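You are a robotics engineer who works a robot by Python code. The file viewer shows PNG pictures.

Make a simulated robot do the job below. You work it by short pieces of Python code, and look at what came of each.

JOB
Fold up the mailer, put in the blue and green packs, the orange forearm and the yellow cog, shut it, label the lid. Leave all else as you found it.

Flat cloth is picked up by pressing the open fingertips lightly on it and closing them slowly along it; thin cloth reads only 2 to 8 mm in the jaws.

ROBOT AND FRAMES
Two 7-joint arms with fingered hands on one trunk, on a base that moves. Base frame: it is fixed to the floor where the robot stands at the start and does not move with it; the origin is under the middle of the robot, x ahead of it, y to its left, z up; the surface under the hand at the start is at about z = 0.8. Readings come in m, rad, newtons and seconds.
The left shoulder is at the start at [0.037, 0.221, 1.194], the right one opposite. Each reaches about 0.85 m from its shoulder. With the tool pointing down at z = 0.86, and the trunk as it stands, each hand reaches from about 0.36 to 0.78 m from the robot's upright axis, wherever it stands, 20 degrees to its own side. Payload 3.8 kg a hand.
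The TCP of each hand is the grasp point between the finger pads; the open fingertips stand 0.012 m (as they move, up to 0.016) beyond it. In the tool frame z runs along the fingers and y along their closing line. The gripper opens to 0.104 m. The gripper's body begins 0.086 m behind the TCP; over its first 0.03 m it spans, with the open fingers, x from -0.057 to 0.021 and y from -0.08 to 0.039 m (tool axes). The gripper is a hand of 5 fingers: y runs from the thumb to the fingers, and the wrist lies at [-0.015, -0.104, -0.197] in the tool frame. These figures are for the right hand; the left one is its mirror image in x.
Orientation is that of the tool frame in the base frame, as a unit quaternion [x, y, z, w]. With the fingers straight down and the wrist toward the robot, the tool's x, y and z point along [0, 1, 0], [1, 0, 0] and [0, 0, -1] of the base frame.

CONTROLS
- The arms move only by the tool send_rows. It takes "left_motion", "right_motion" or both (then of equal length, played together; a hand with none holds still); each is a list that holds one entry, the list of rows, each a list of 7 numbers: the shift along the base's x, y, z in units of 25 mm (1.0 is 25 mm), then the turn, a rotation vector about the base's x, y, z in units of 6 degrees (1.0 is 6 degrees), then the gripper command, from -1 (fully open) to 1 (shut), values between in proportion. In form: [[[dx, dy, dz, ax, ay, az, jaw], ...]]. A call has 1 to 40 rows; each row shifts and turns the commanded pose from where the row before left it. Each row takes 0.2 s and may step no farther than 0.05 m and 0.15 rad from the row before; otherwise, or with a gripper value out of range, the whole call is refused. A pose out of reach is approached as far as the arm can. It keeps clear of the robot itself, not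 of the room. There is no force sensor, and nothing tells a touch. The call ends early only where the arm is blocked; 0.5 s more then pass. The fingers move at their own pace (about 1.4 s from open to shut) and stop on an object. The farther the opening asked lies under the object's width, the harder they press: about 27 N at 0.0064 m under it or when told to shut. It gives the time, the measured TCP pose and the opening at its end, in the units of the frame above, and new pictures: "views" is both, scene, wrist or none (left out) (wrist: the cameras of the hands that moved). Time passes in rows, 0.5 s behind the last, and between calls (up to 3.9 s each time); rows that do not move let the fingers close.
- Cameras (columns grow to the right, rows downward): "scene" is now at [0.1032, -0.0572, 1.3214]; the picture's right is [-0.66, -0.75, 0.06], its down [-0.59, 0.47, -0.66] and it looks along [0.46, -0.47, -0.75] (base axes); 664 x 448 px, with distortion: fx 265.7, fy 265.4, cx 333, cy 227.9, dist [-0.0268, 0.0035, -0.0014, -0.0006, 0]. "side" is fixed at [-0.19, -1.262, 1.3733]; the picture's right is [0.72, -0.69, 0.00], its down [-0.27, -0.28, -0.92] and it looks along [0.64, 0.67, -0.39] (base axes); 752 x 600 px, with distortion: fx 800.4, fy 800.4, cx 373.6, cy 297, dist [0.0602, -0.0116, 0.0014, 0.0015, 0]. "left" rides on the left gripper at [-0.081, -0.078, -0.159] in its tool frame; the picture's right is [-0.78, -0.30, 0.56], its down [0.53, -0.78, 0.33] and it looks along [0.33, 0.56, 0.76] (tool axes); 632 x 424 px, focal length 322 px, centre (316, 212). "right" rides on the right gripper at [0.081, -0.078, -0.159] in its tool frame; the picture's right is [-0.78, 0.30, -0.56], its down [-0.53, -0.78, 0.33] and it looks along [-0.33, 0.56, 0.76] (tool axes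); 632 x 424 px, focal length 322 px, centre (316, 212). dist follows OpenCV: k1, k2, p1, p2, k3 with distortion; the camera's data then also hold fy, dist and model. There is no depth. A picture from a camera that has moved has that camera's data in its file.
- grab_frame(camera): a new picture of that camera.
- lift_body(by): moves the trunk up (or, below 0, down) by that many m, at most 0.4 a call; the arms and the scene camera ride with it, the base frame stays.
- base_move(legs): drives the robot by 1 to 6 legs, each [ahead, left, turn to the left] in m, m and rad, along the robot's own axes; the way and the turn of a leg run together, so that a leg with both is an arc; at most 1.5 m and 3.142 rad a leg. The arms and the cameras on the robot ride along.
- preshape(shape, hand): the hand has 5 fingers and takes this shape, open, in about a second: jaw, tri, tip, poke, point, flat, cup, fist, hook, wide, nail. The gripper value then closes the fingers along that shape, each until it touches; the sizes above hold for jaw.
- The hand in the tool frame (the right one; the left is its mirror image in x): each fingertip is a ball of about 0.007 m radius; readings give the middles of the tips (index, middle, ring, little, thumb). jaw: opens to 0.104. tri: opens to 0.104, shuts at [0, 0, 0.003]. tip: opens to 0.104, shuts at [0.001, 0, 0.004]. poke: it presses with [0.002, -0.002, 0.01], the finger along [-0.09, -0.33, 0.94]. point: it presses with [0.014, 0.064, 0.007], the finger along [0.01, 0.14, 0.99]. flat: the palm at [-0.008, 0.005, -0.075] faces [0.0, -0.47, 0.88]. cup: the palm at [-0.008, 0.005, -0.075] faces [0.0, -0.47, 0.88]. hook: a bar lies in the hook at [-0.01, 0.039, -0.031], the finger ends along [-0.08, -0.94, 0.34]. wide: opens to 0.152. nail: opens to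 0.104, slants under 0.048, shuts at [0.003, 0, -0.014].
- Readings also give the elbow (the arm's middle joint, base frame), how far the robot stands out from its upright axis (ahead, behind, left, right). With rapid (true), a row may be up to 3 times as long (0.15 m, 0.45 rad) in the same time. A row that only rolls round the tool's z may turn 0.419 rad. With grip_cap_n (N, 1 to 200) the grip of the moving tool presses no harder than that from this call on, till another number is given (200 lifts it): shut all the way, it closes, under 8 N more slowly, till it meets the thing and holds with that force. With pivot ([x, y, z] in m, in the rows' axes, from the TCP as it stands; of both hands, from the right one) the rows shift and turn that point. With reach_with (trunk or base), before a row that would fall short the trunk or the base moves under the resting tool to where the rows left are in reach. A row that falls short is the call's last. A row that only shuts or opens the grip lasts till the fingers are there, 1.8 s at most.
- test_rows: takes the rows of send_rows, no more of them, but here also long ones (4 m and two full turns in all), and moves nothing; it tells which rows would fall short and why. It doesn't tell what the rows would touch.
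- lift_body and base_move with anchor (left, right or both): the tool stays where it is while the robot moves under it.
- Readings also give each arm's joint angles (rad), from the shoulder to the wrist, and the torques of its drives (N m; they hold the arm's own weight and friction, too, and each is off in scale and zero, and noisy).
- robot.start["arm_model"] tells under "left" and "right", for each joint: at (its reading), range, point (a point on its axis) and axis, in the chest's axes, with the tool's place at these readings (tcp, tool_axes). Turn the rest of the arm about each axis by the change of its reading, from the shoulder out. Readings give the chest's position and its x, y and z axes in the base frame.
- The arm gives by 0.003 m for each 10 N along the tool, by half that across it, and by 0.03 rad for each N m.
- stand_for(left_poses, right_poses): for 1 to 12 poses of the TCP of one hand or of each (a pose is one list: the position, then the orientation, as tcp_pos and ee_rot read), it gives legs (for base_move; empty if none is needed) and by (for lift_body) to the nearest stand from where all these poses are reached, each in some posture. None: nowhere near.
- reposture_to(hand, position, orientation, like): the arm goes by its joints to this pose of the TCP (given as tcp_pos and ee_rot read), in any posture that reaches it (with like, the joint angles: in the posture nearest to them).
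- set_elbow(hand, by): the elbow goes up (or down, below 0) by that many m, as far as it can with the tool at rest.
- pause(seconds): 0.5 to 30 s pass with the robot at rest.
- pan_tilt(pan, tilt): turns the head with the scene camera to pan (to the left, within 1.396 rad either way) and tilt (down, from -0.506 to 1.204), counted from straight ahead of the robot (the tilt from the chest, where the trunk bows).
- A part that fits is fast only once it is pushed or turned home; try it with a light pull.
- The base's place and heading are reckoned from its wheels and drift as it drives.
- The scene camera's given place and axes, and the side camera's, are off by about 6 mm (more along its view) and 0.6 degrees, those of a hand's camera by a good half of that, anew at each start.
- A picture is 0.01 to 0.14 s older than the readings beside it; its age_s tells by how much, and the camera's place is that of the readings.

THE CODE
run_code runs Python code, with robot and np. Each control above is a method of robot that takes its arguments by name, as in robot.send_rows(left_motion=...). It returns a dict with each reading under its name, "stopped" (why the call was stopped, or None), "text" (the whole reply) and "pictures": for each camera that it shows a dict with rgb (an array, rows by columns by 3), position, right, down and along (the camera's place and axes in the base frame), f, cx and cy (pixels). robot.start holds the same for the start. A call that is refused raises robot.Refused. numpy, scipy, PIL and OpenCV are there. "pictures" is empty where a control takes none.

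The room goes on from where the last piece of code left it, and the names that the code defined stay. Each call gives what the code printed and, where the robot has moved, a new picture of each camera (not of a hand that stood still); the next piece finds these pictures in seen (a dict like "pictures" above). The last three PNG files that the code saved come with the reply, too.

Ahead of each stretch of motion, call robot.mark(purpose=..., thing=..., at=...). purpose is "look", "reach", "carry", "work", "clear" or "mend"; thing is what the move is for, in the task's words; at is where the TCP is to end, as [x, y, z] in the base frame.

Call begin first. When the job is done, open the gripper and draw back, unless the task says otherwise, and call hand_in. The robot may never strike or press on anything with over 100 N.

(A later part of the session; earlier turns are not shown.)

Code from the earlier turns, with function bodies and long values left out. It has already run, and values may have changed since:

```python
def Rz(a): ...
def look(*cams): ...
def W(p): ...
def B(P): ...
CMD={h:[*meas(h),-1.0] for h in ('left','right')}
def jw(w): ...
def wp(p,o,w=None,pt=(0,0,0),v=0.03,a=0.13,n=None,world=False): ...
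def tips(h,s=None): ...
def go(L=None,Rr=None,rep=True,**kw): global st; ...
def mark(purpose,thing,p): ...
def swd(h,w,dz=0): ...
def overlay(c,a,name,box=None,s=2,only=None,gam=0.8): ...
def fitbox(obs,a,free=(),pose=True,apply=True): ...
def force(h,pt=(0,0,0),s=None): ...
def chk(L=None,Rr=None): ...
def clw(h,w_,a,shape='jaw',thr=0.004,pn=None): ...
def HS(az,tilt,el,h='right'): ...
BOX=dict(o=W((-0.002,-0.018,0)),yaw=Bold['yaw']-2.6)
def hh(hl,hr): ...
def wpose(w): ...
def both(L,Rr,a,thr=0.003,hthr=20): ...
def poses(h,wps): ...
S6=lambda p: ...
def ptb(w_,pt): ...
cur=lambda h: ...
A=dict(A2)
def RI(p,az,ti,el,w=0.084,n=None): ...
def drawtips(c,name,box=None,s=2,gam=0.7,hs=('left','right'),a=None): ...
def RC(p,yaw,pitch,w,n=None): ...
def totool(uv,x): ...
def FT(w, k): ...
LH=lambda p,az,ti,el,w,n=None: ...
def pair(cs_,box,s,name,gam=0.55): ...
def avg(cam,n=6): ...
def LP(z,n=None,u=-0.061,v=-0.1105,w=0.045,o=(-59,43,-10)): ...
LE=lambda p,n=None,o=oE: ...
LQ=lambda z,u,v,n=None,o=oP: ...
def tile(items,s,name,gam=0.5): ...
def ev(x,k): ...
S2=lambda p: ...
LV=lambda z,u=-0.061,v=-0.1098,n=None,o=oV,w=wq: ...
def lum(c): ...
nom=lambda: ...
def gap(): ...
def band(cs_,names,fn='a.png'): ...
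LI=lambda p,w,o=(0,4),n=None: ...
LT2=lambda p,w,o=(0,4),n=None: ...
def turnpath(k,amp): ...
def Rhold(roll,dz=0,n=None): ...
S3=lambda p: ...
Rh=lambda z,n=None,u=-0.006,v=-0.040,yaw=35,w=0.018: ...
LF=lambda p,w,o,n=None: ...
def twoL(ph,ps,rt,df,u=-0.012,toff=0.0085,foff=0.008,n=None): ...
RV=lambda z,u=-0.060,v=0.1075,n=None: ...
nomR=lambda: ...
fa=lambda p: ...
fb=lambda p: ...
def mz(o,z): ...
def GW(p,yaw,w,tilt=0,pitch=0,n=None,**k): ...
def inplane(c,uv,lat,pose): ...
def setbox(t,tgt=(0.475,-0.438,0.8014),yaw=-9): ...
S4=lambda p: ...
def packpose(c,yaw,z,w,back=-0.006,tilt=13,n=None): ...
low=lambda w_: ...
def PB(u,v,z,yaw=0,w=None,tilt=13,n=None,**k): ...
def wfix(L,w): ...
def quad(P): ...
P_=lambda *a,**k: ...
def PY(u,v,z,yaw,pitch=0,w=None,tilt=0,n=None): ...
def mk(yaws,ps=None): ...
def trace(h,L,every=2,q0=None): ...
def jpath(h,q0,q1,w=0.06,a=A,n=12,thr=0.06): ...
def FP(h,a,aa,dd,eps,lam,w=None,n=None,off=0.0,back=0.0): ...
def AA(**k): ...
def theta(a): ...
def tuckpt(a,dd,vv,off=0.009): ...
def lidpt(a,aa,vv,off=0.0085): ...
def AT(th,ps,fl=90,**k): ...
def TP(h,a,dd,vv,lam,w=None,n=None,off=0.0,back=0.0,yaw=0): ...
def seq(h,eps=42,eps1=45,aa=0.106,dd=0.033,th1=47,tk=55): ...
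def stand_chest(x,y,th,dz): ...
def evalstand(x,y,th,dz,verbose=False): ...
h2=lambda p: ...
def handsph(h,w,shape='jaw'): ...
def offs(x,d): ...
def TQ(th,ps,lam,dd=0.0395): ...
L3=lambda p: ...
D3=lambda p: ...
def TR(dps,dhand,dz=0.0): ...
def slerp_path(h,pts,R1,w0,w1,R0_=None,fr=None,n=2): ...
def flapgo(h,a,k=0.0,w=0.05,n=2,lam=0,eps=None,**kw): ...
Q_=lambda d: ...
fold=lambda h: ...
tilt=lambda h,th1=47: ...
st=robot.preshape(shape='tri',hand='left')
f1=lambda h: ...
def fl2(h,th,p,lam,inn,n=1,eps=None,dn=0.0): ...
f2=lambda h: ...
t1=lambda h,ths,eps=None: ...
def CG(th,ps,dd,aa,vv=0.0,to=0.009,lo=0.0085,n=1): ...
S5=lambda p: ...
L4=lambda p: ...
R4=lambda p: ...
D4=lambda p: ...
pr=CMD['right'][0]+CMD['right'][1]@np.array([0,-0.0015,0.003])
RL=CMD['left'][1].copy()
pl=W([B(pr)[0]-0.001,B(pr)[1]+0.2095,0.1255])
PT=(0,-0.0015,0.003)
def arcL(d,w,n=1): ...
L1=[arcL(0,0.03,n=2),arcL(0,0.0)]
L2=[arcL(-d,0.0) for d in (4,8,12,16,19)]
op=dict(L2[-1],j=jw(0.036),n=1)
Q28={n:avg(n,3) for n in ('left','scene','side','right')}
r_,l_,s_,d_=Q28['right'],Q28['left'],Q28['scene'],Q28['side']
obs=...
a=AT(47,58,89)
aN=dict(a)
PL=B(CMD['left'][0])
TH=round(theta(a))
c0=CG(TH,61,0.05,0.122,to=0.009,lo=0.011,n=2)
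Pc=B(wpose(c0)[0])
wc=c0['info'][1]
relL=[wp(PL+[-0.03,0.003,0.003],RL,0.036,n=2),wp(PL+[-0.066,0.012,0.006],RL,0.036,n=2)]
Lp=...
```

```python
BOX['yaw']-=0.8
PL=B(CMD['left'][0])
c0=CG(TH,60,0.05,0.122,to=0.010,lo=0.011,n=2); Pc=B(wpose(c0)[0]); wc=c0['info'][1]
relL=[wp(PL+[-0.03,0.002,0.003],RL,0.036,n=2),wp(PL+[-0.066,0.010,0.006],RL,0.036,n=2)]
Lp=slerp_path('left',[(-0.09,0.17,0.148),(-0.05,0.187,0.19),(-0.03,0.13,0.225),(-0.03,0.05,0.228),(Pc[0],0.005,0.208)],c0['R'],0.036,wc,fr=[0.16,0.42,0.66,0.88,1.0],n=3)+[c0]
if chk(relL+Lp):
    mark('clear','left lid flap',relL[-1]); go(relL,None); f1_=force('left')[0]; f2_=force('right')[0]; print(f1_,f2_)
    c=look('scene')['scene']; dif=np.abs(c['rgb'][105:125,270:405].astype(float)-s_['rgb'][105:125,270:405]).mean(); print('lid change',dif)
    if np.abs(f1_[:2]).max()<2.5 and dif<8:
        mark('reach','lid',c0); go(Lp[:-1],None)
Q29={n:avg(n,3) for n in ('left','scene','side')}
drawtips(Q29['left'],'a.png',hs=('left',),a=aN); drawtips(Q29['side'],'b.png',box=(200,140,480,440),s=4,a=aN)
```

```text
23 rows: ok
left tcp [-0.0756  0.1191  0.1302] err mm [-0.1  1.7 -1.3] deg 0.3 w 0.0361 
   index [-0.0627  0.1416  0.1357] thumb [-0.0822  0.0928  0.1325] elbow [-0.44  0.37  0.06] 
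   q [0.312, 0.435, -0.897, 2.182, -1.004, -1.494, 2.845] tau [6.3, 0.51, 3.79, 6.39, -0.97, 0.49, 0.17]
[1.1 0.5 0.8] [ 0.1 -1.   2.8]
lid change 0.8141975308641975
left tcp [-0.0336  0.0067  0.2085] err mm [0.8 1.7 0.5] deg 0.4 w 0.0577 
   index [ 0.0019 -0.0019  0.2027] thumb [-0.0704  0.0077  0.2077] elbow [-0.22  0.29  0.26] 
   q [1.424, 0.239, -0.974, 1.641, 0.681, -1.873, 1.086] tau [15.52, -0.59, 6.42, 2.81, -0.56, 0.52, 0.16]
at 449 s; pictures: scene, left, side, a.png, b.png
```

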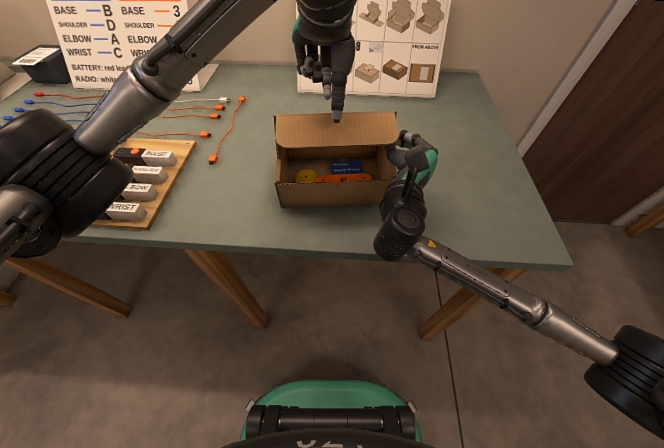

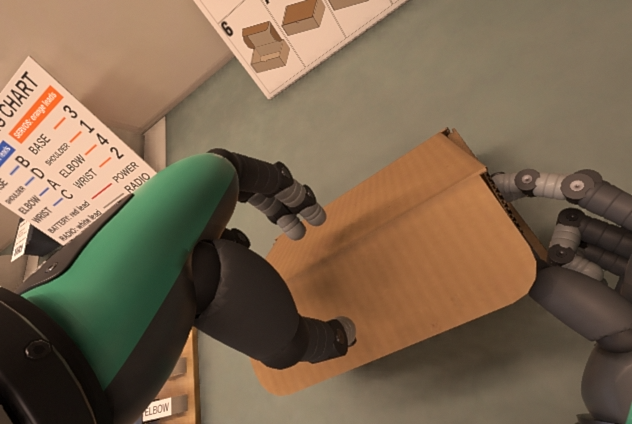

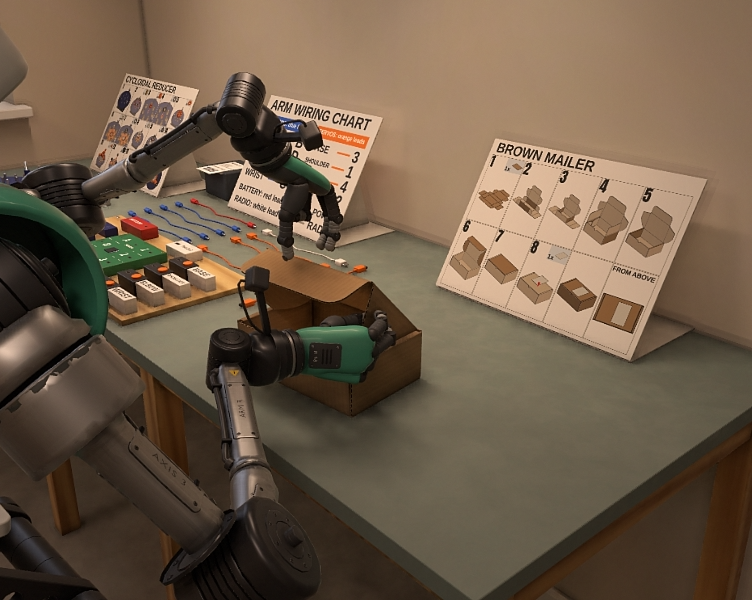

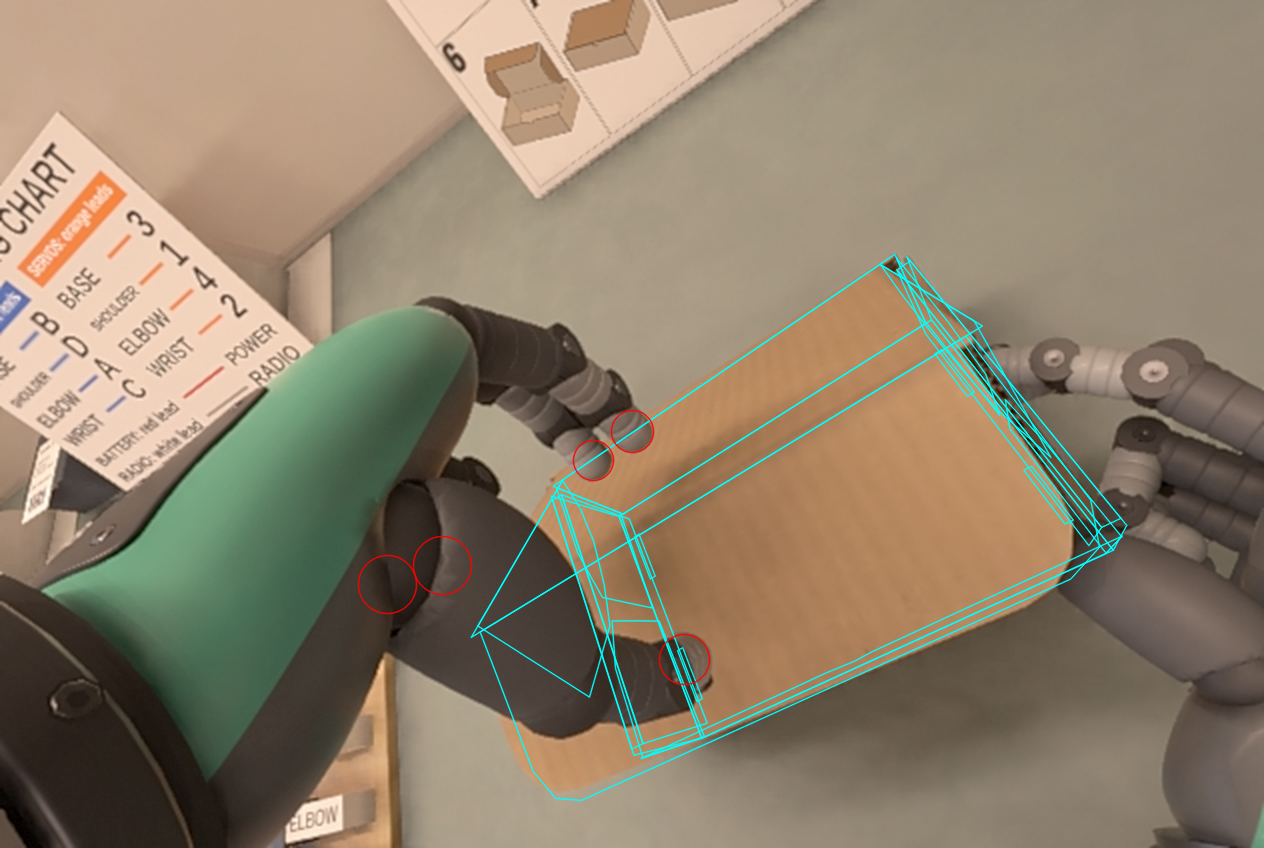

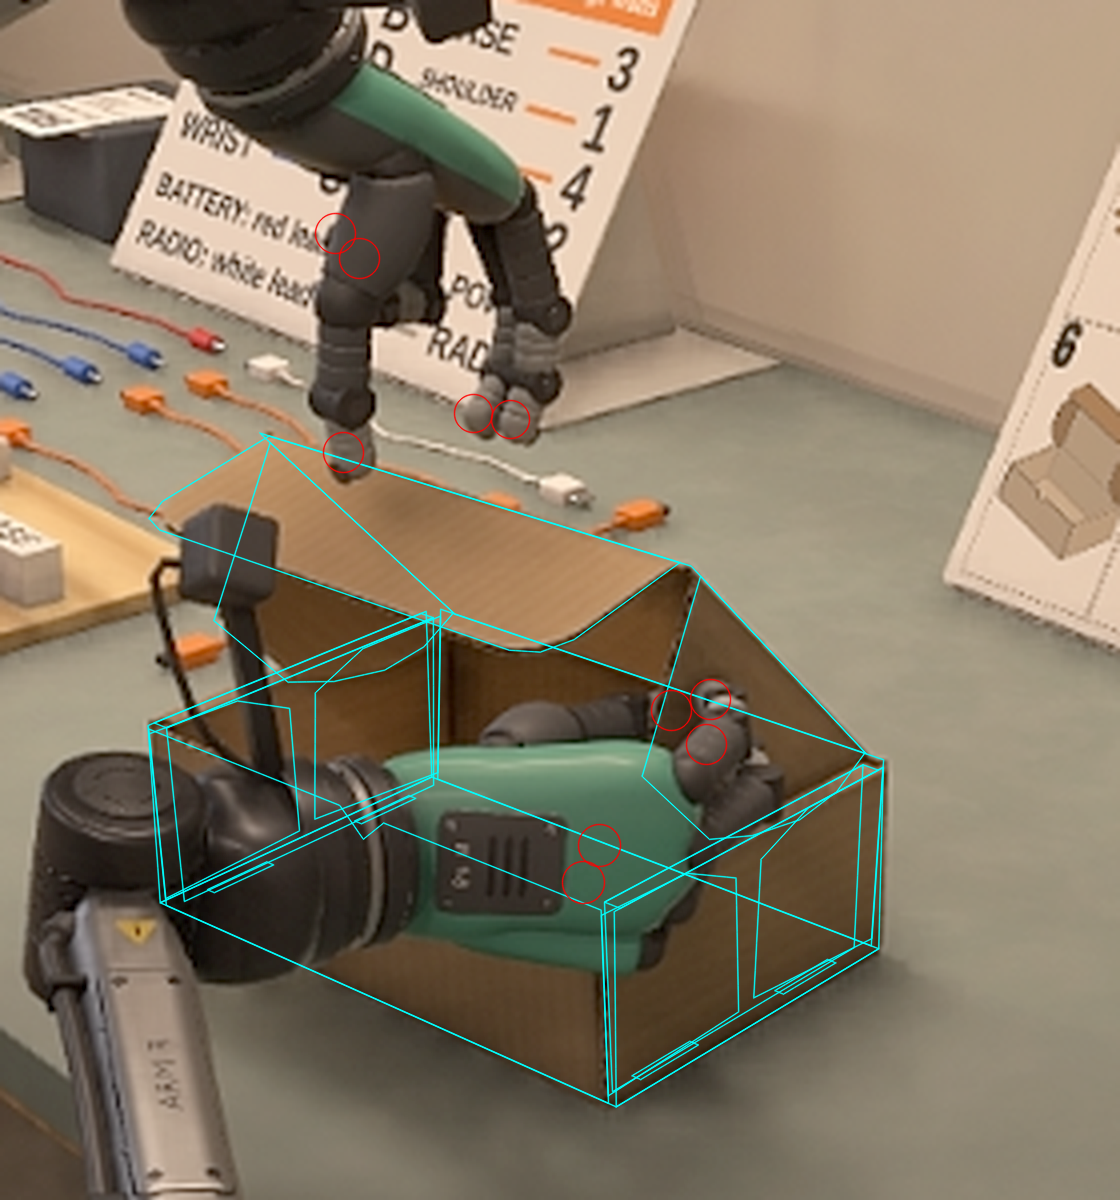

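```python
pr=CMD['right'][0]; BOX['o']=pr+Rz(-0.7)@(BOX['o']-pr); BOX['o'][2]=0.8014; BOX['yaw']-=0.7
c0=CG(TH,60,0.05,0.122,to=0.010,lo=0.0105,n=2)
mark('reach','lid',c0); go([c0],None,grip_cap_n=200)
RR_=CMD['right'][1].copy(); PR=B(CMD['right'][0])
opR=wp(PR,RR_,0.036,n=1)
mark('clear','right lid flap',opR); go(None,[opR],grip_cap_n=12); print(st['right_fingertips'],force('left'),force('right'))
Q30={n:avg(n,3) for n in ('left','right','side')}
a=AT(TH,60,89)
drawtips(Q30['left'],'a.png',hs=('left','right'),a=a); drawtips(Q30['side'],'b.png',box=(200,140,480,440),s=4,a=a)
```

```text
left tcp [-0.0338 -0.0009  0.1745] err mm [ 0.8 -0.9 -2.6] deg 0.3 w 0.0576 
   index [ 0.0018 -0.0093  0.1687] thumb [-0.0711 -0.0009  0.1737] elbow [-0.23  0.29  0.24] 
   q [1.37, 0.243, -1.007, 1.639, 0.644, -1.819, 1.091] tau [15.66, -1.62, 6.6, 2.82, -0.54, 0.56, 0.25]
right tcp [-0.0223 -0.108   0.1248] err mm [ 1.6 -1.6 -0.1] deg 0.3 w 0.0352 
   index [-0.0105 -0.1303  0.1327] thumb [-0.0264 -0.0824  0.1259] elbow [-0.44 -0.32  0.1 ] 
   q [0.581, 0.6, -0.967, 2.03, -0.733, -1.346, 2.927] tau [10.66, 1.86, 3.9, 3.31, -1.34, 0.26, 0.0]
[[0.0094, 0.0244, 0.0039], [-0.0087, 0.0247, 0.0025], [-0.0253, -0.006, -0.0555], [-0.0373, -0.0059, -0.0629], [0.0003, -0.0257, 0.0034]] (array([ 0.3,  0.1, -0.1]), array([-0.87,  0.12,  1.06, -0.18,  0.06,  0.01,  0.04])) (array([-0.2, -0.3,  0.6]), array([ 0.48, -0.67, -0.52, -0.46, -0.06, -0.08,  0.03]))
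at 452 s; pictures: scene, right, left, side, a.png, b.png
```

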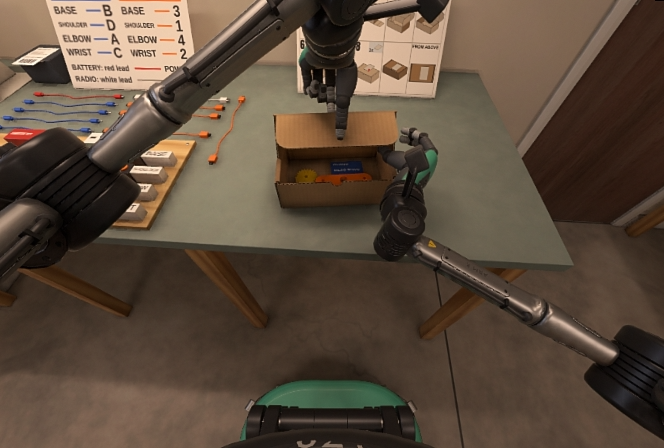

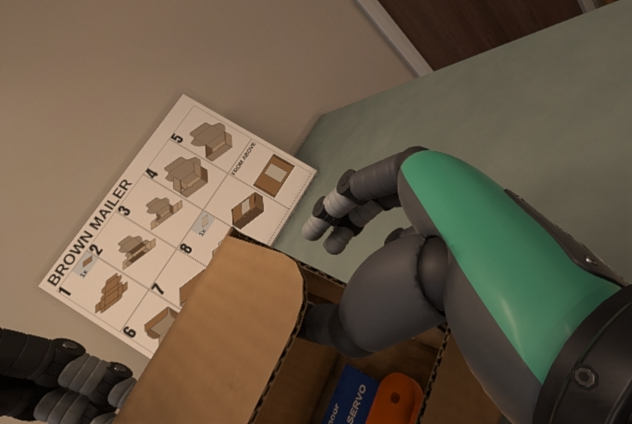

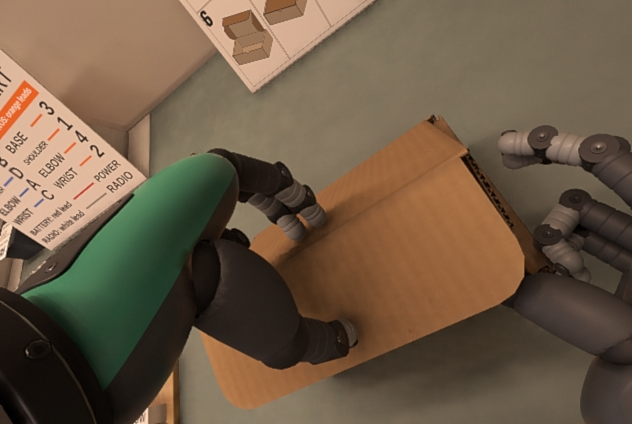

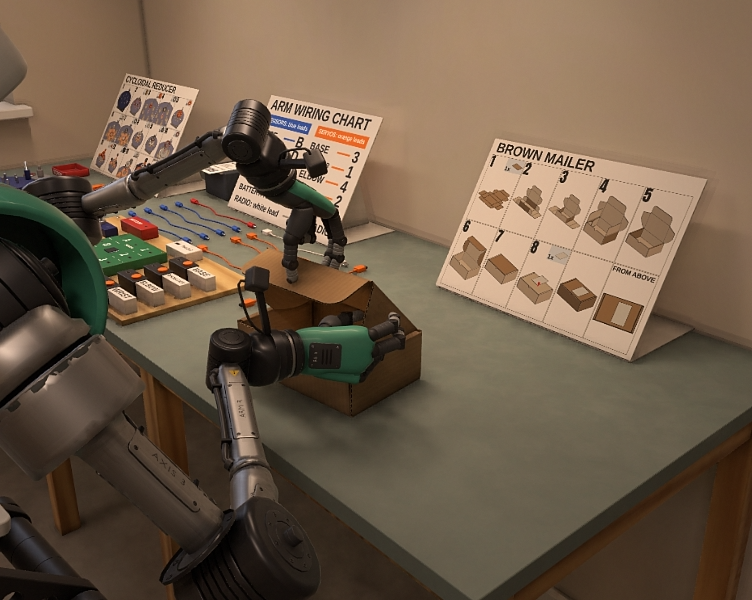

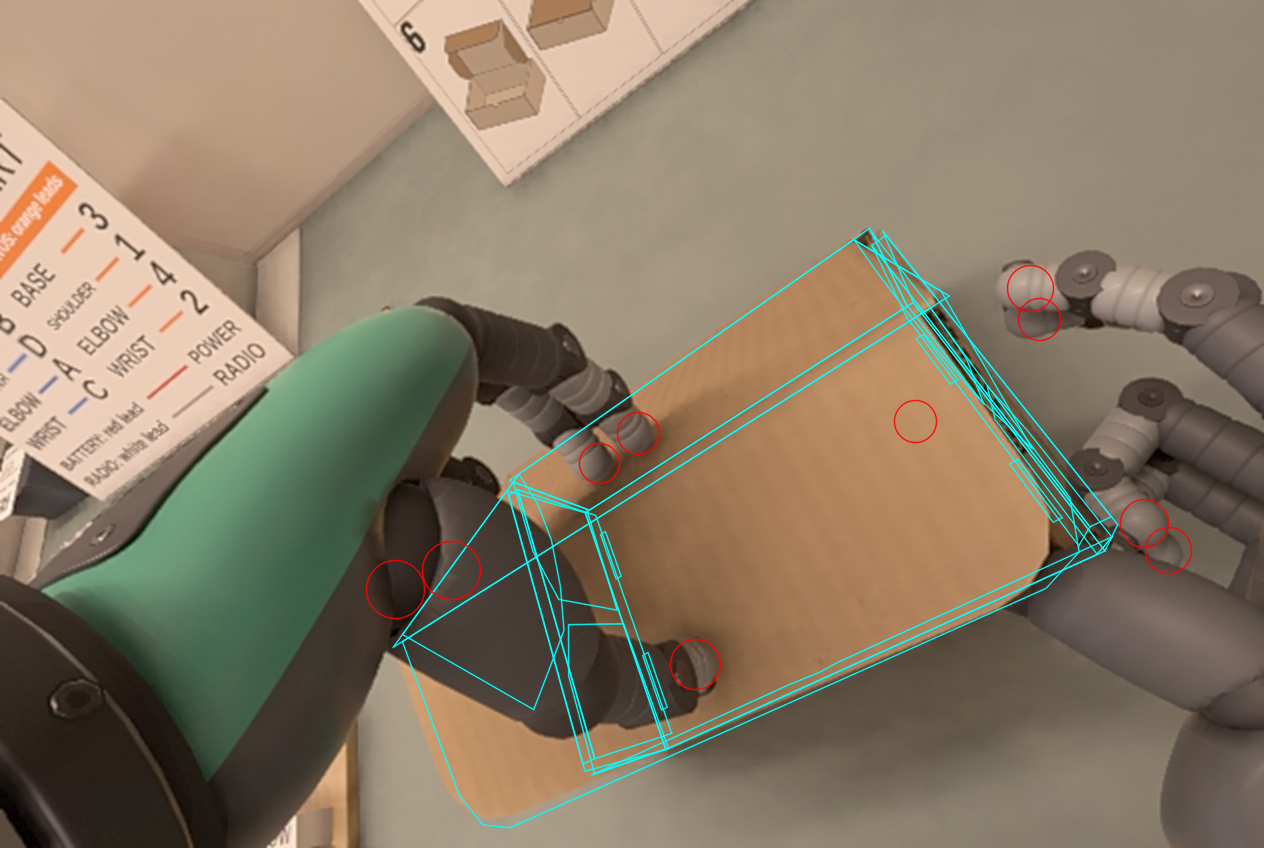

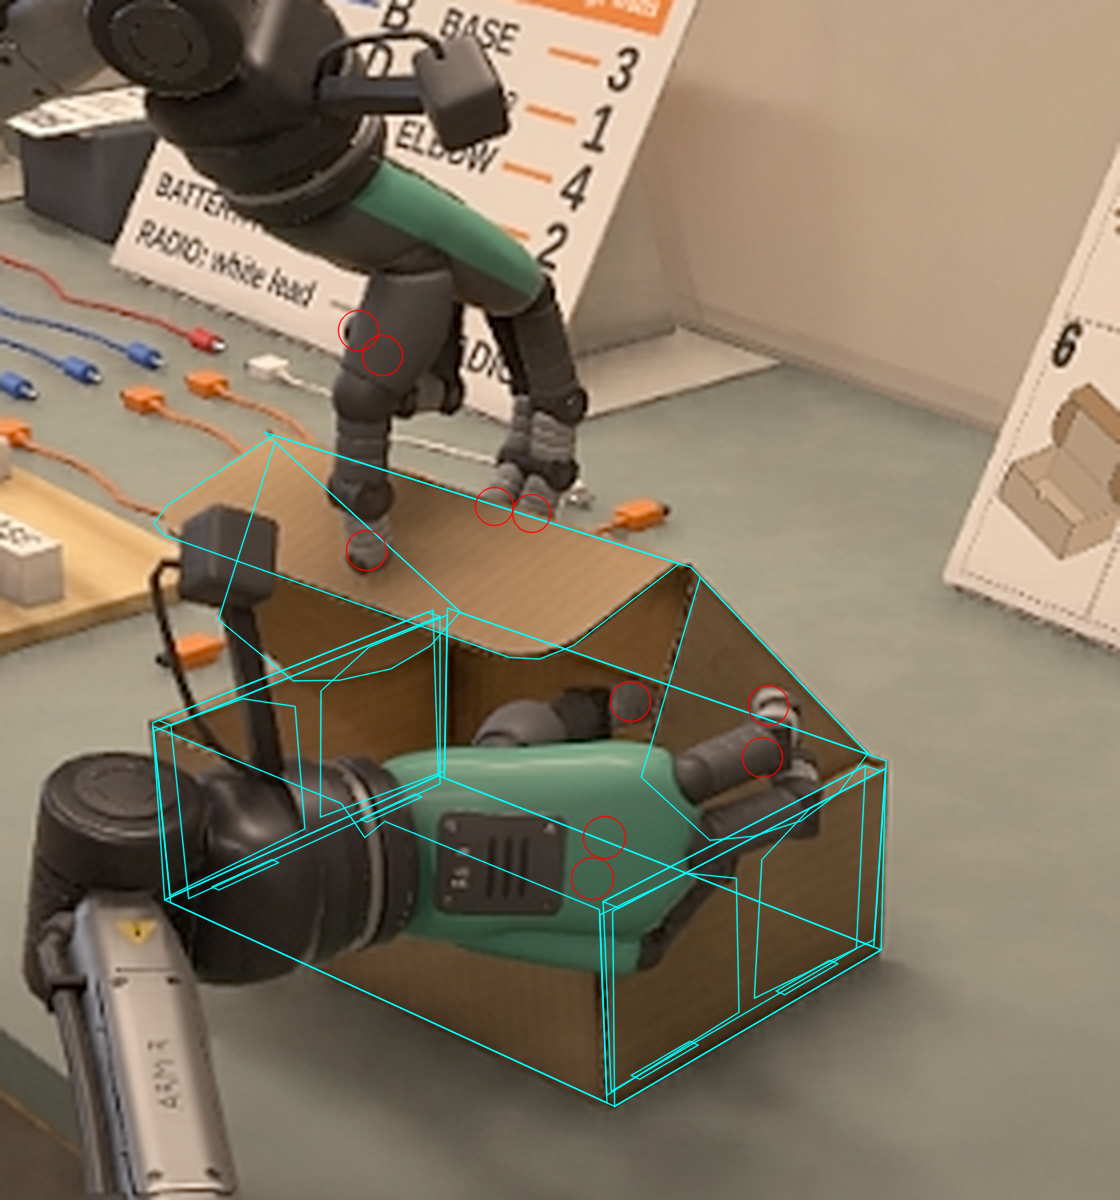

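```python
Rw=HS(52,22,0)
relR=[wp(PR+[-0.03,0.0,0.002],RR_,0.036,n=2),wp(PR+[-0.058,-0.008,0.003],RR_,0.036,n=2)]
Rp=slerp_path('right',[(-0.092,-0.16,0.132),(-0.085,-0.22,0.145)],Rw,0.036,0.036,fr=[0.4,1.0],n=3)
both(None,relR+Rp,a,thr=0.012,hthr=40); print([swd('right',x) for x in relR+Rp])
if chk(None,relR+Rp):
    mark('clear','right lid flap',Rp[-1]); go(None,relR+Rp)
Q31={n:avg(n,3) for n in ('left','right','side','scene')}
drawtips(Q31['right'],'a.png',hs=('left',),a=a); drawtips(Q31['side'],'b.png',box=(200,140,480,440),s=4,a=a,hs=('left',))
```

```text
[0.353, 0.328, 0.29, 0.322]
10 rows: ok
right tcp [-0.084  -0.2174  0.1435] err mm [ 1.   2.6 -1.5] deg 0.2 w 0.0352 
   index [-0.0603 -0.2267  0.1507] thumb [-0.1022 -0.199   0.1425] elbow [-0.56 -0.45  0.27] 
   q [-0.253, 1.396, 0.063, 2.248, 0.058, -0.37, 2.576] tau [7.88, 9.11, 5.2, 1.15, -0.6, 0.33, 0.04]
at 455 s; pictures: scene, right, side, a.png, b.png
```

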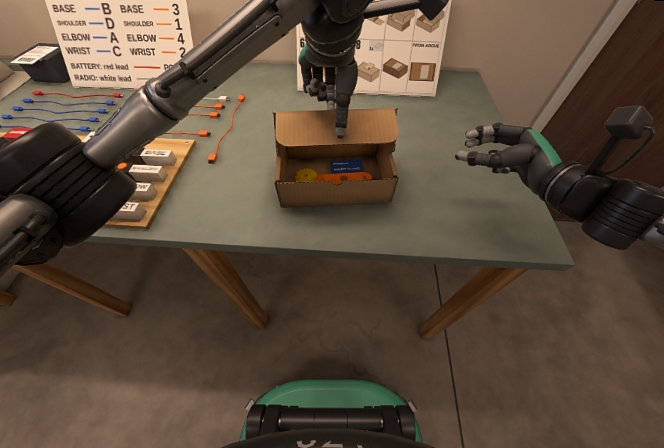

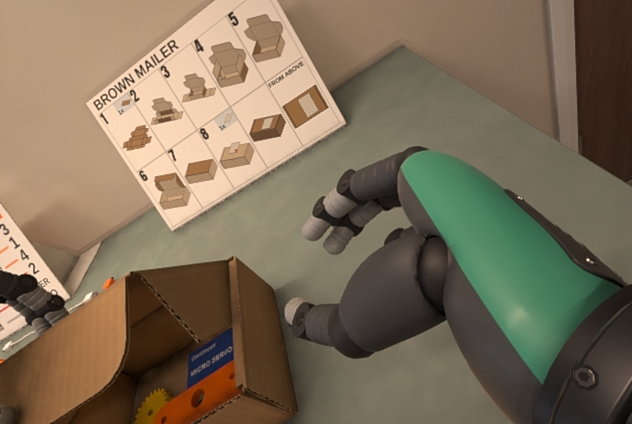

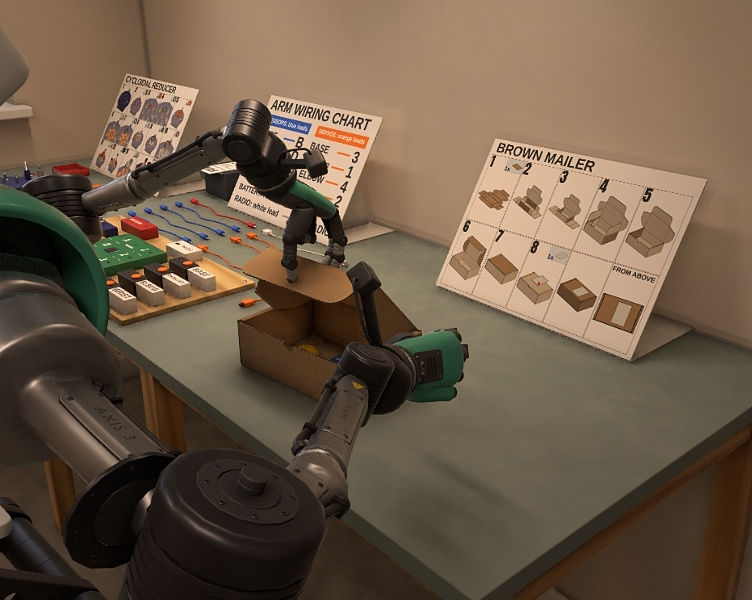

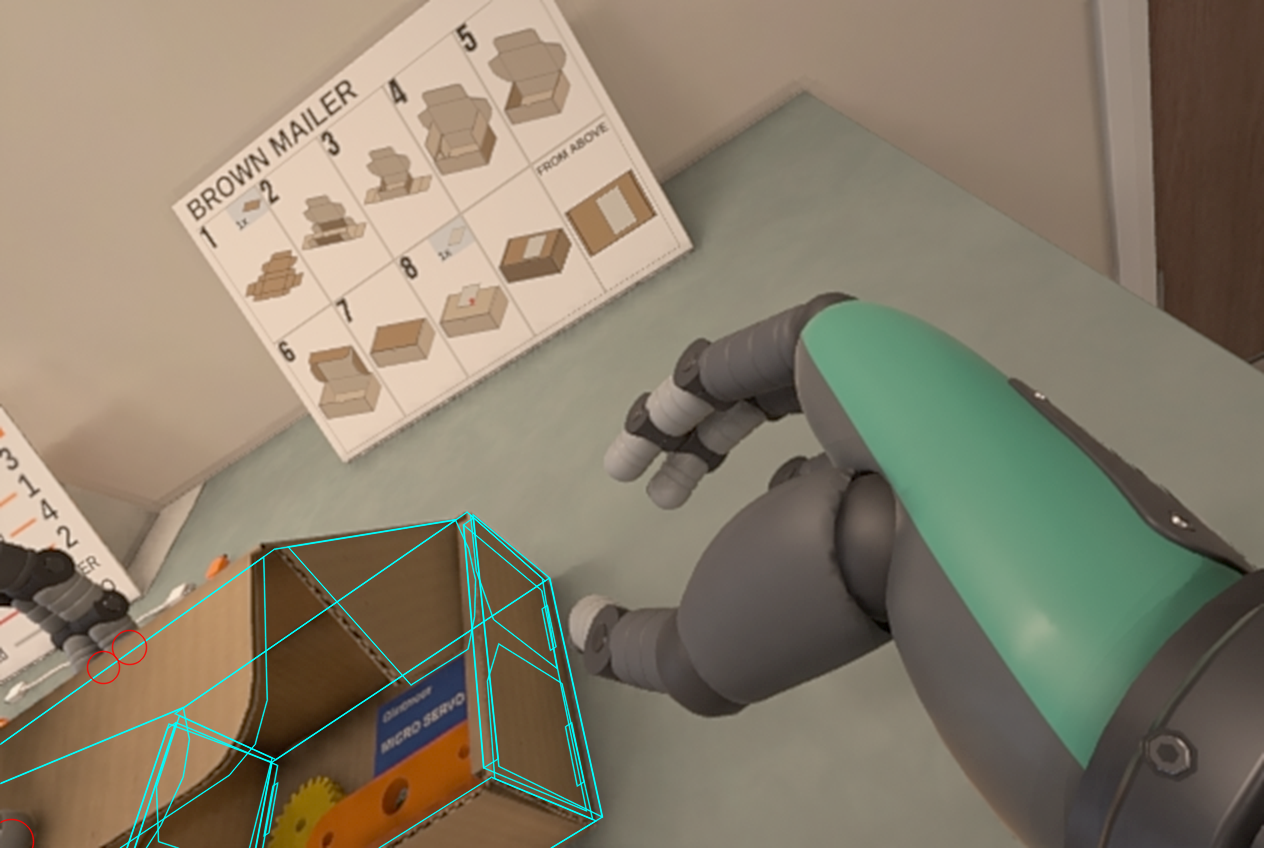

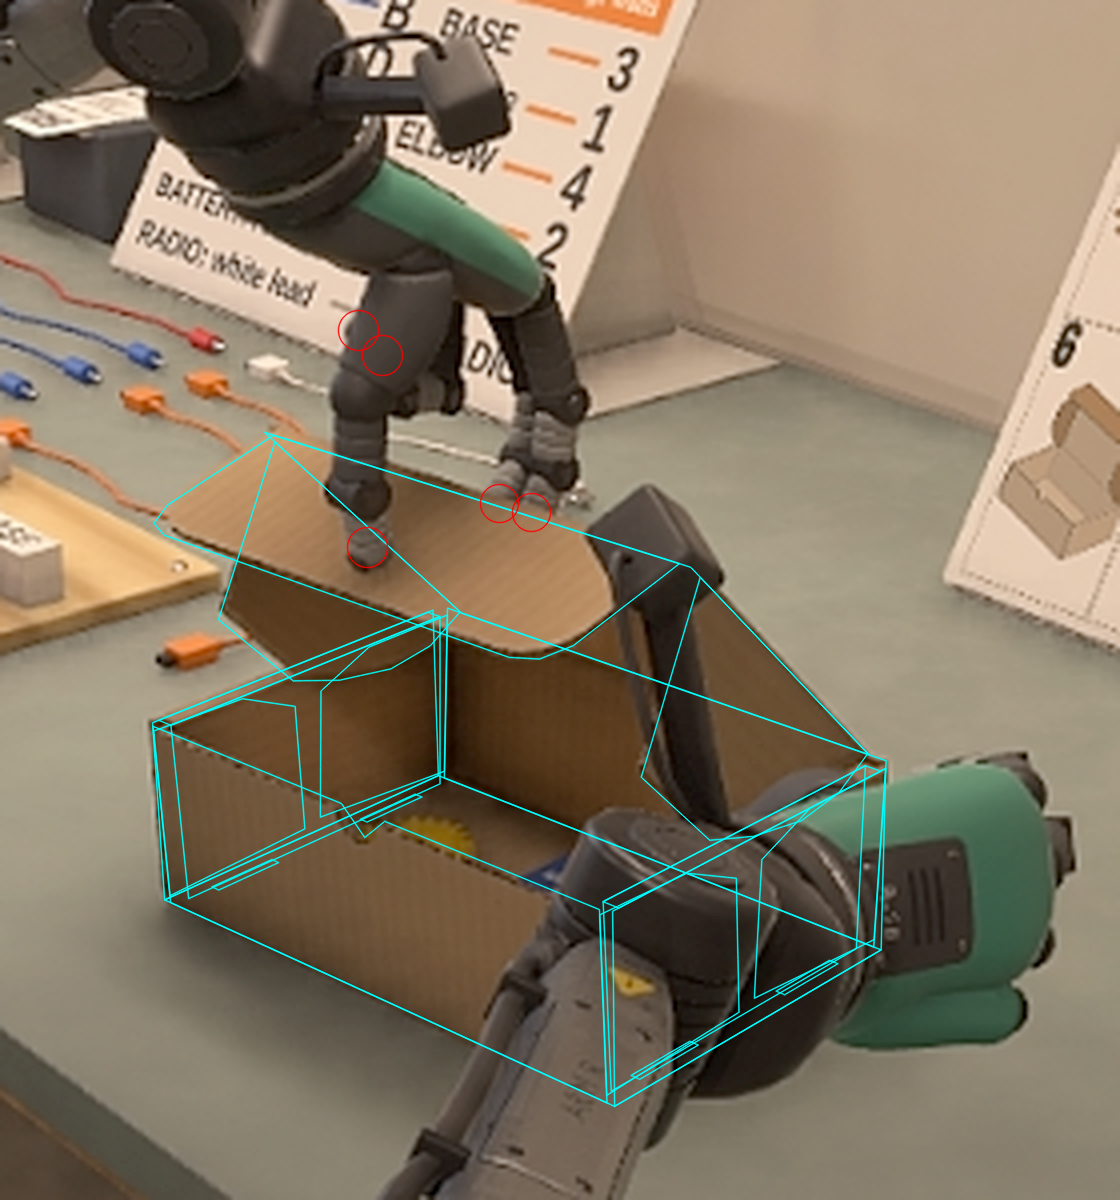

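```python
Lt=[CG(46,70,0.05,0.119,to=0.008),CG(46,80,0.049,0.116,to=0.007),CG(45.5,90,0.047,0.113,to=0.006),CG(44,99,0.046,0.111,to=0.005),CG(41,105,0.044,0.109,to=0.0045)]
print([x['info'] for x in Lt])
if chk(Lt):
    mark('work','lid tuck',Lt[-1]); go(Lt,None); print(st['left_fingertips'],force('left'))
a=AT(41,105,89)
Q32={n:avg(n,3) for n in ('left','right','side','scene')}
drawtips(Q32['right'],'a.png',box=(0,200,330,424),s=4,hs=('left',),a=a); drawtips(Q32['side'],'b.png',box=(200,140,480,440),s=4,a=a,hs=('left',)); drawtips(Q32['left'],'c.png',hs=('left',),a=a)
```

```text
[(2, np.float64(0.057)), (7, np.float64(0.055)), (12, np.float64(0.052)), (18, np.float64(0.048)), (22, np.float64(0.044))]
5 rows: ok
left tcp [-0.0276  0.0001  0.1478] err mm [-1.4  0.1  1.4] deg 0.6 w 0.0456 
   index [ 0.0016 -0.0088  0.1558] thumb [-0.0545  0.0005  0.1338] elbow [-0.25  0.33  0.21] 
   q [1.281, 0.38, -1.237, 1.916, 0.188, -1.644, 1.299] tau [11.94, 0.58, 6.3, 1.45, -0.47, 0.2, 0.18]
[[-0.0087, 0.0302, 0.0036], [0.0089, 0.03, 0.003], [0.0249, -0.0073, -0.0581], [0.0363, -0.0072, -0.0649], [0.0002, -0.0302, 0.0029]] (array([-2.5,  0.1,  5.5]), array([-0.68,  0.32,  1.11, -0.03,  0.11,  0.04,  0.01]))
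at 456 s; pictures: scene, left, side, a.png, b.png, c.png
```

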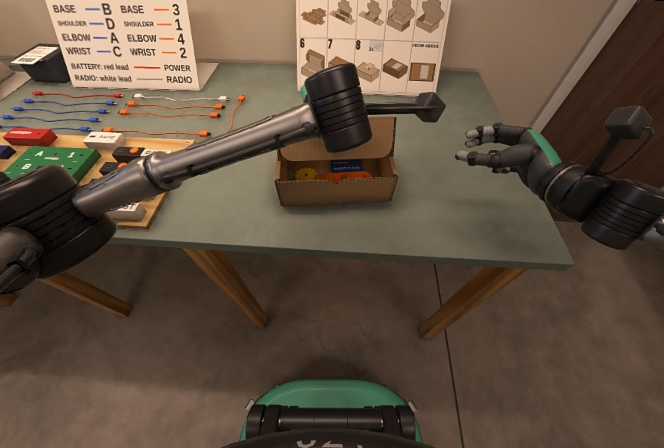

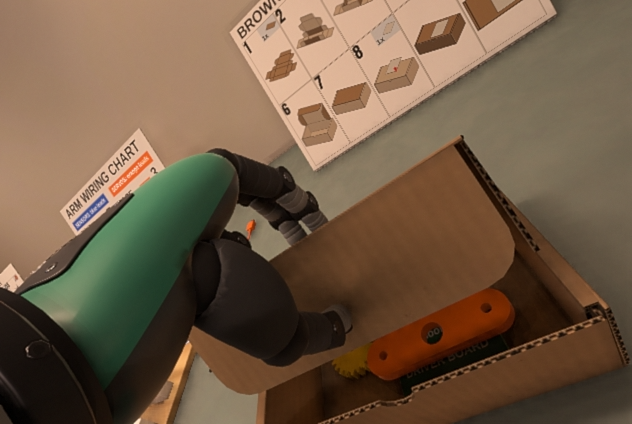

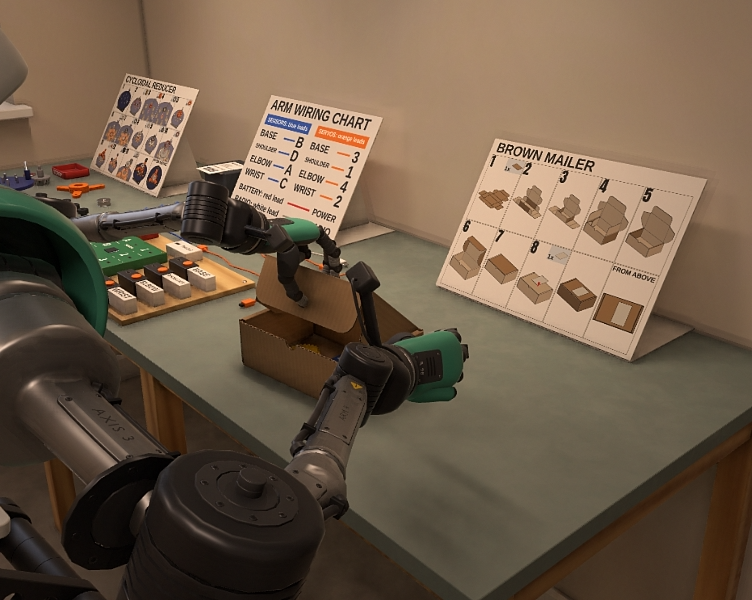

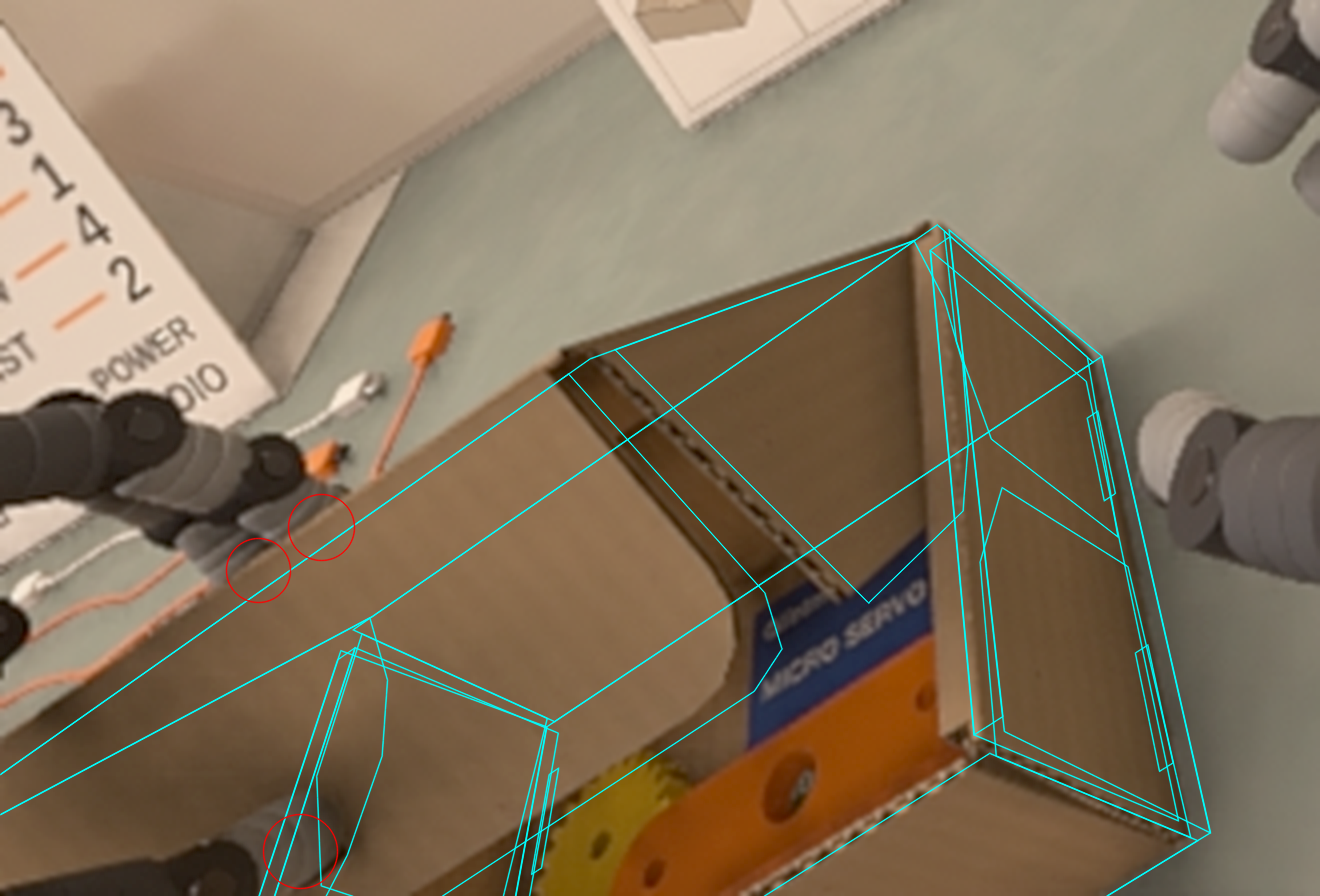

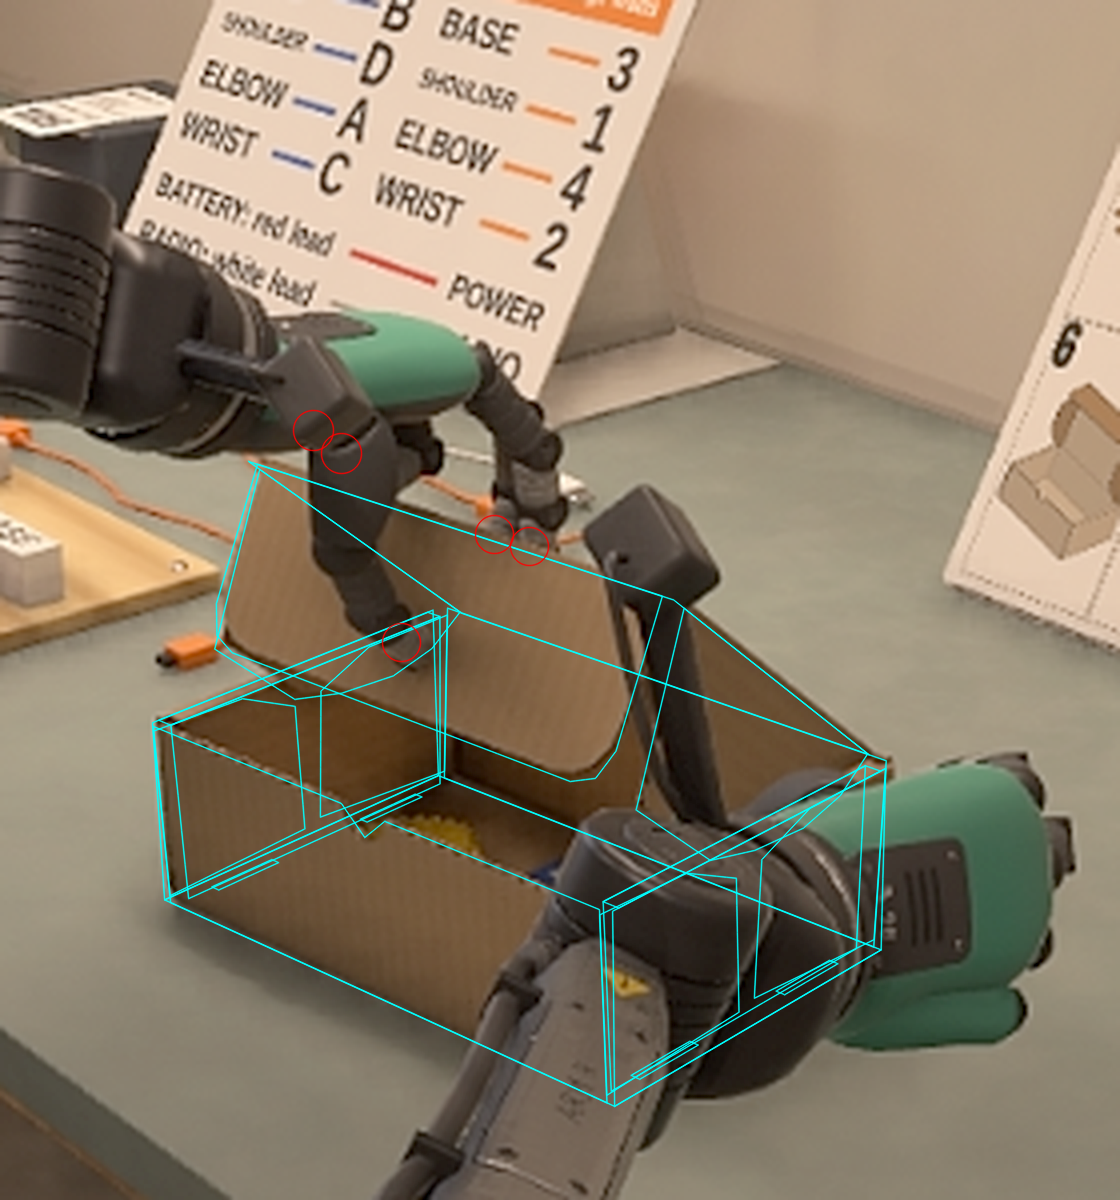

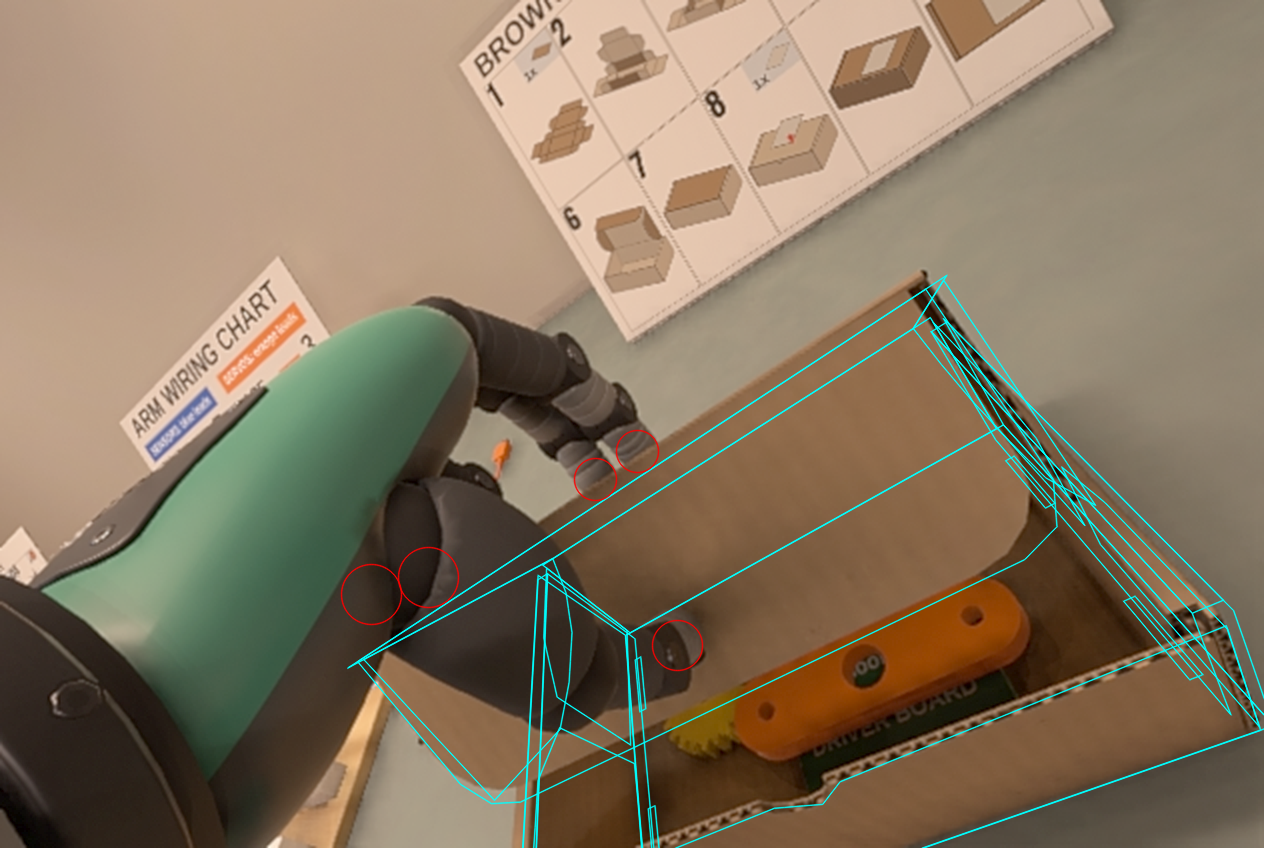

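```python
BOX['o']=BOX['o']+Rz(BOX['yaw'])@np.array([0.0015,0.001,0])
Lt=[CG(37,105,0.042,0.109,to=0.0045,lo=0.0075),CG(33,105,0.04,0.109,to=0.0045,lo=0.007),CG(29,105,0.037,0.11,to=0.0045,lo=0.007),CG(25,104,0.033,0.111,to=0.0045,lo=0.007)]
print([x['info'] for x in Lt]); print({k[0]+':'+k[1]:v for k,v in clw('left',Lt[-1],AT(25,104,89),thr=0.02).items()})
if chk(Lt):
    mark('work','lid',Lt[-1]); go(Lt,None); print(st['left_fingertips'],force('left'))
a=AT(25,104,89)
Q33={n:avg(n,3) for n in ('left','right','side','scene')}
overlay(Q33['right'],None,'a.png',box=(0,200,330,424),s=4,gam=0.6); drawtips(Q33['side'],'b.png',box=(200,140,480,440),s=4,a=a,hs=('left',)); overlay(Q33['left'],None,'c.png',gam=0.6)
```

```text
[(24, np.float64(0.042)), (26, np.float64(0.04)), (29, np.float64(0.037)), (30, np.float64(0.035))]
{'lid:index': 9, 'lid:little': 19, 'lid:index_tip': -1, 'lid:middle_tip': -2, 'lid:ring': 12, 'lid:middle': 9, 'tuck:ring': 12, 'tuck:little': 19, 'tuck:thumb': 5, 'tuck:thumb_tip': -4}
4 rows: ok
left tcp [-0.0425 -0.0006  0.1198] err mm [-0.7 -0.6 -0.4] deg 0.6 w 0.0439 
   index [-0.0159 -0.0089  0.1309] thumb [-0.0672 -0.0003  0.1022] elbow [-0.26  0.34  0.2 ] 
   q [1.223, 0.422, -1.368, 1.984, -0.033, -1.616, 1.422] tau [11.26, 1.2, 6.47, 2.02, -0.54, -0.22, 0.2]
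[[-0.0082, 0.0286, 0.0037], [0.0093, 0.0289, 0.0031], [0.0252, -0.0068, -0.0589], [0.0363, -0.0072, -0.0649], [0.0002, -0.0302, 0.0029]] (array([-1.4, -1.5,  4.6]), array([-0.89,  0.4 ,  1.01,  0.18,  0.07,  0.02,  0.08]))
at 457 s; pictures: scene, left, side, a.png, b.png, c.png
```

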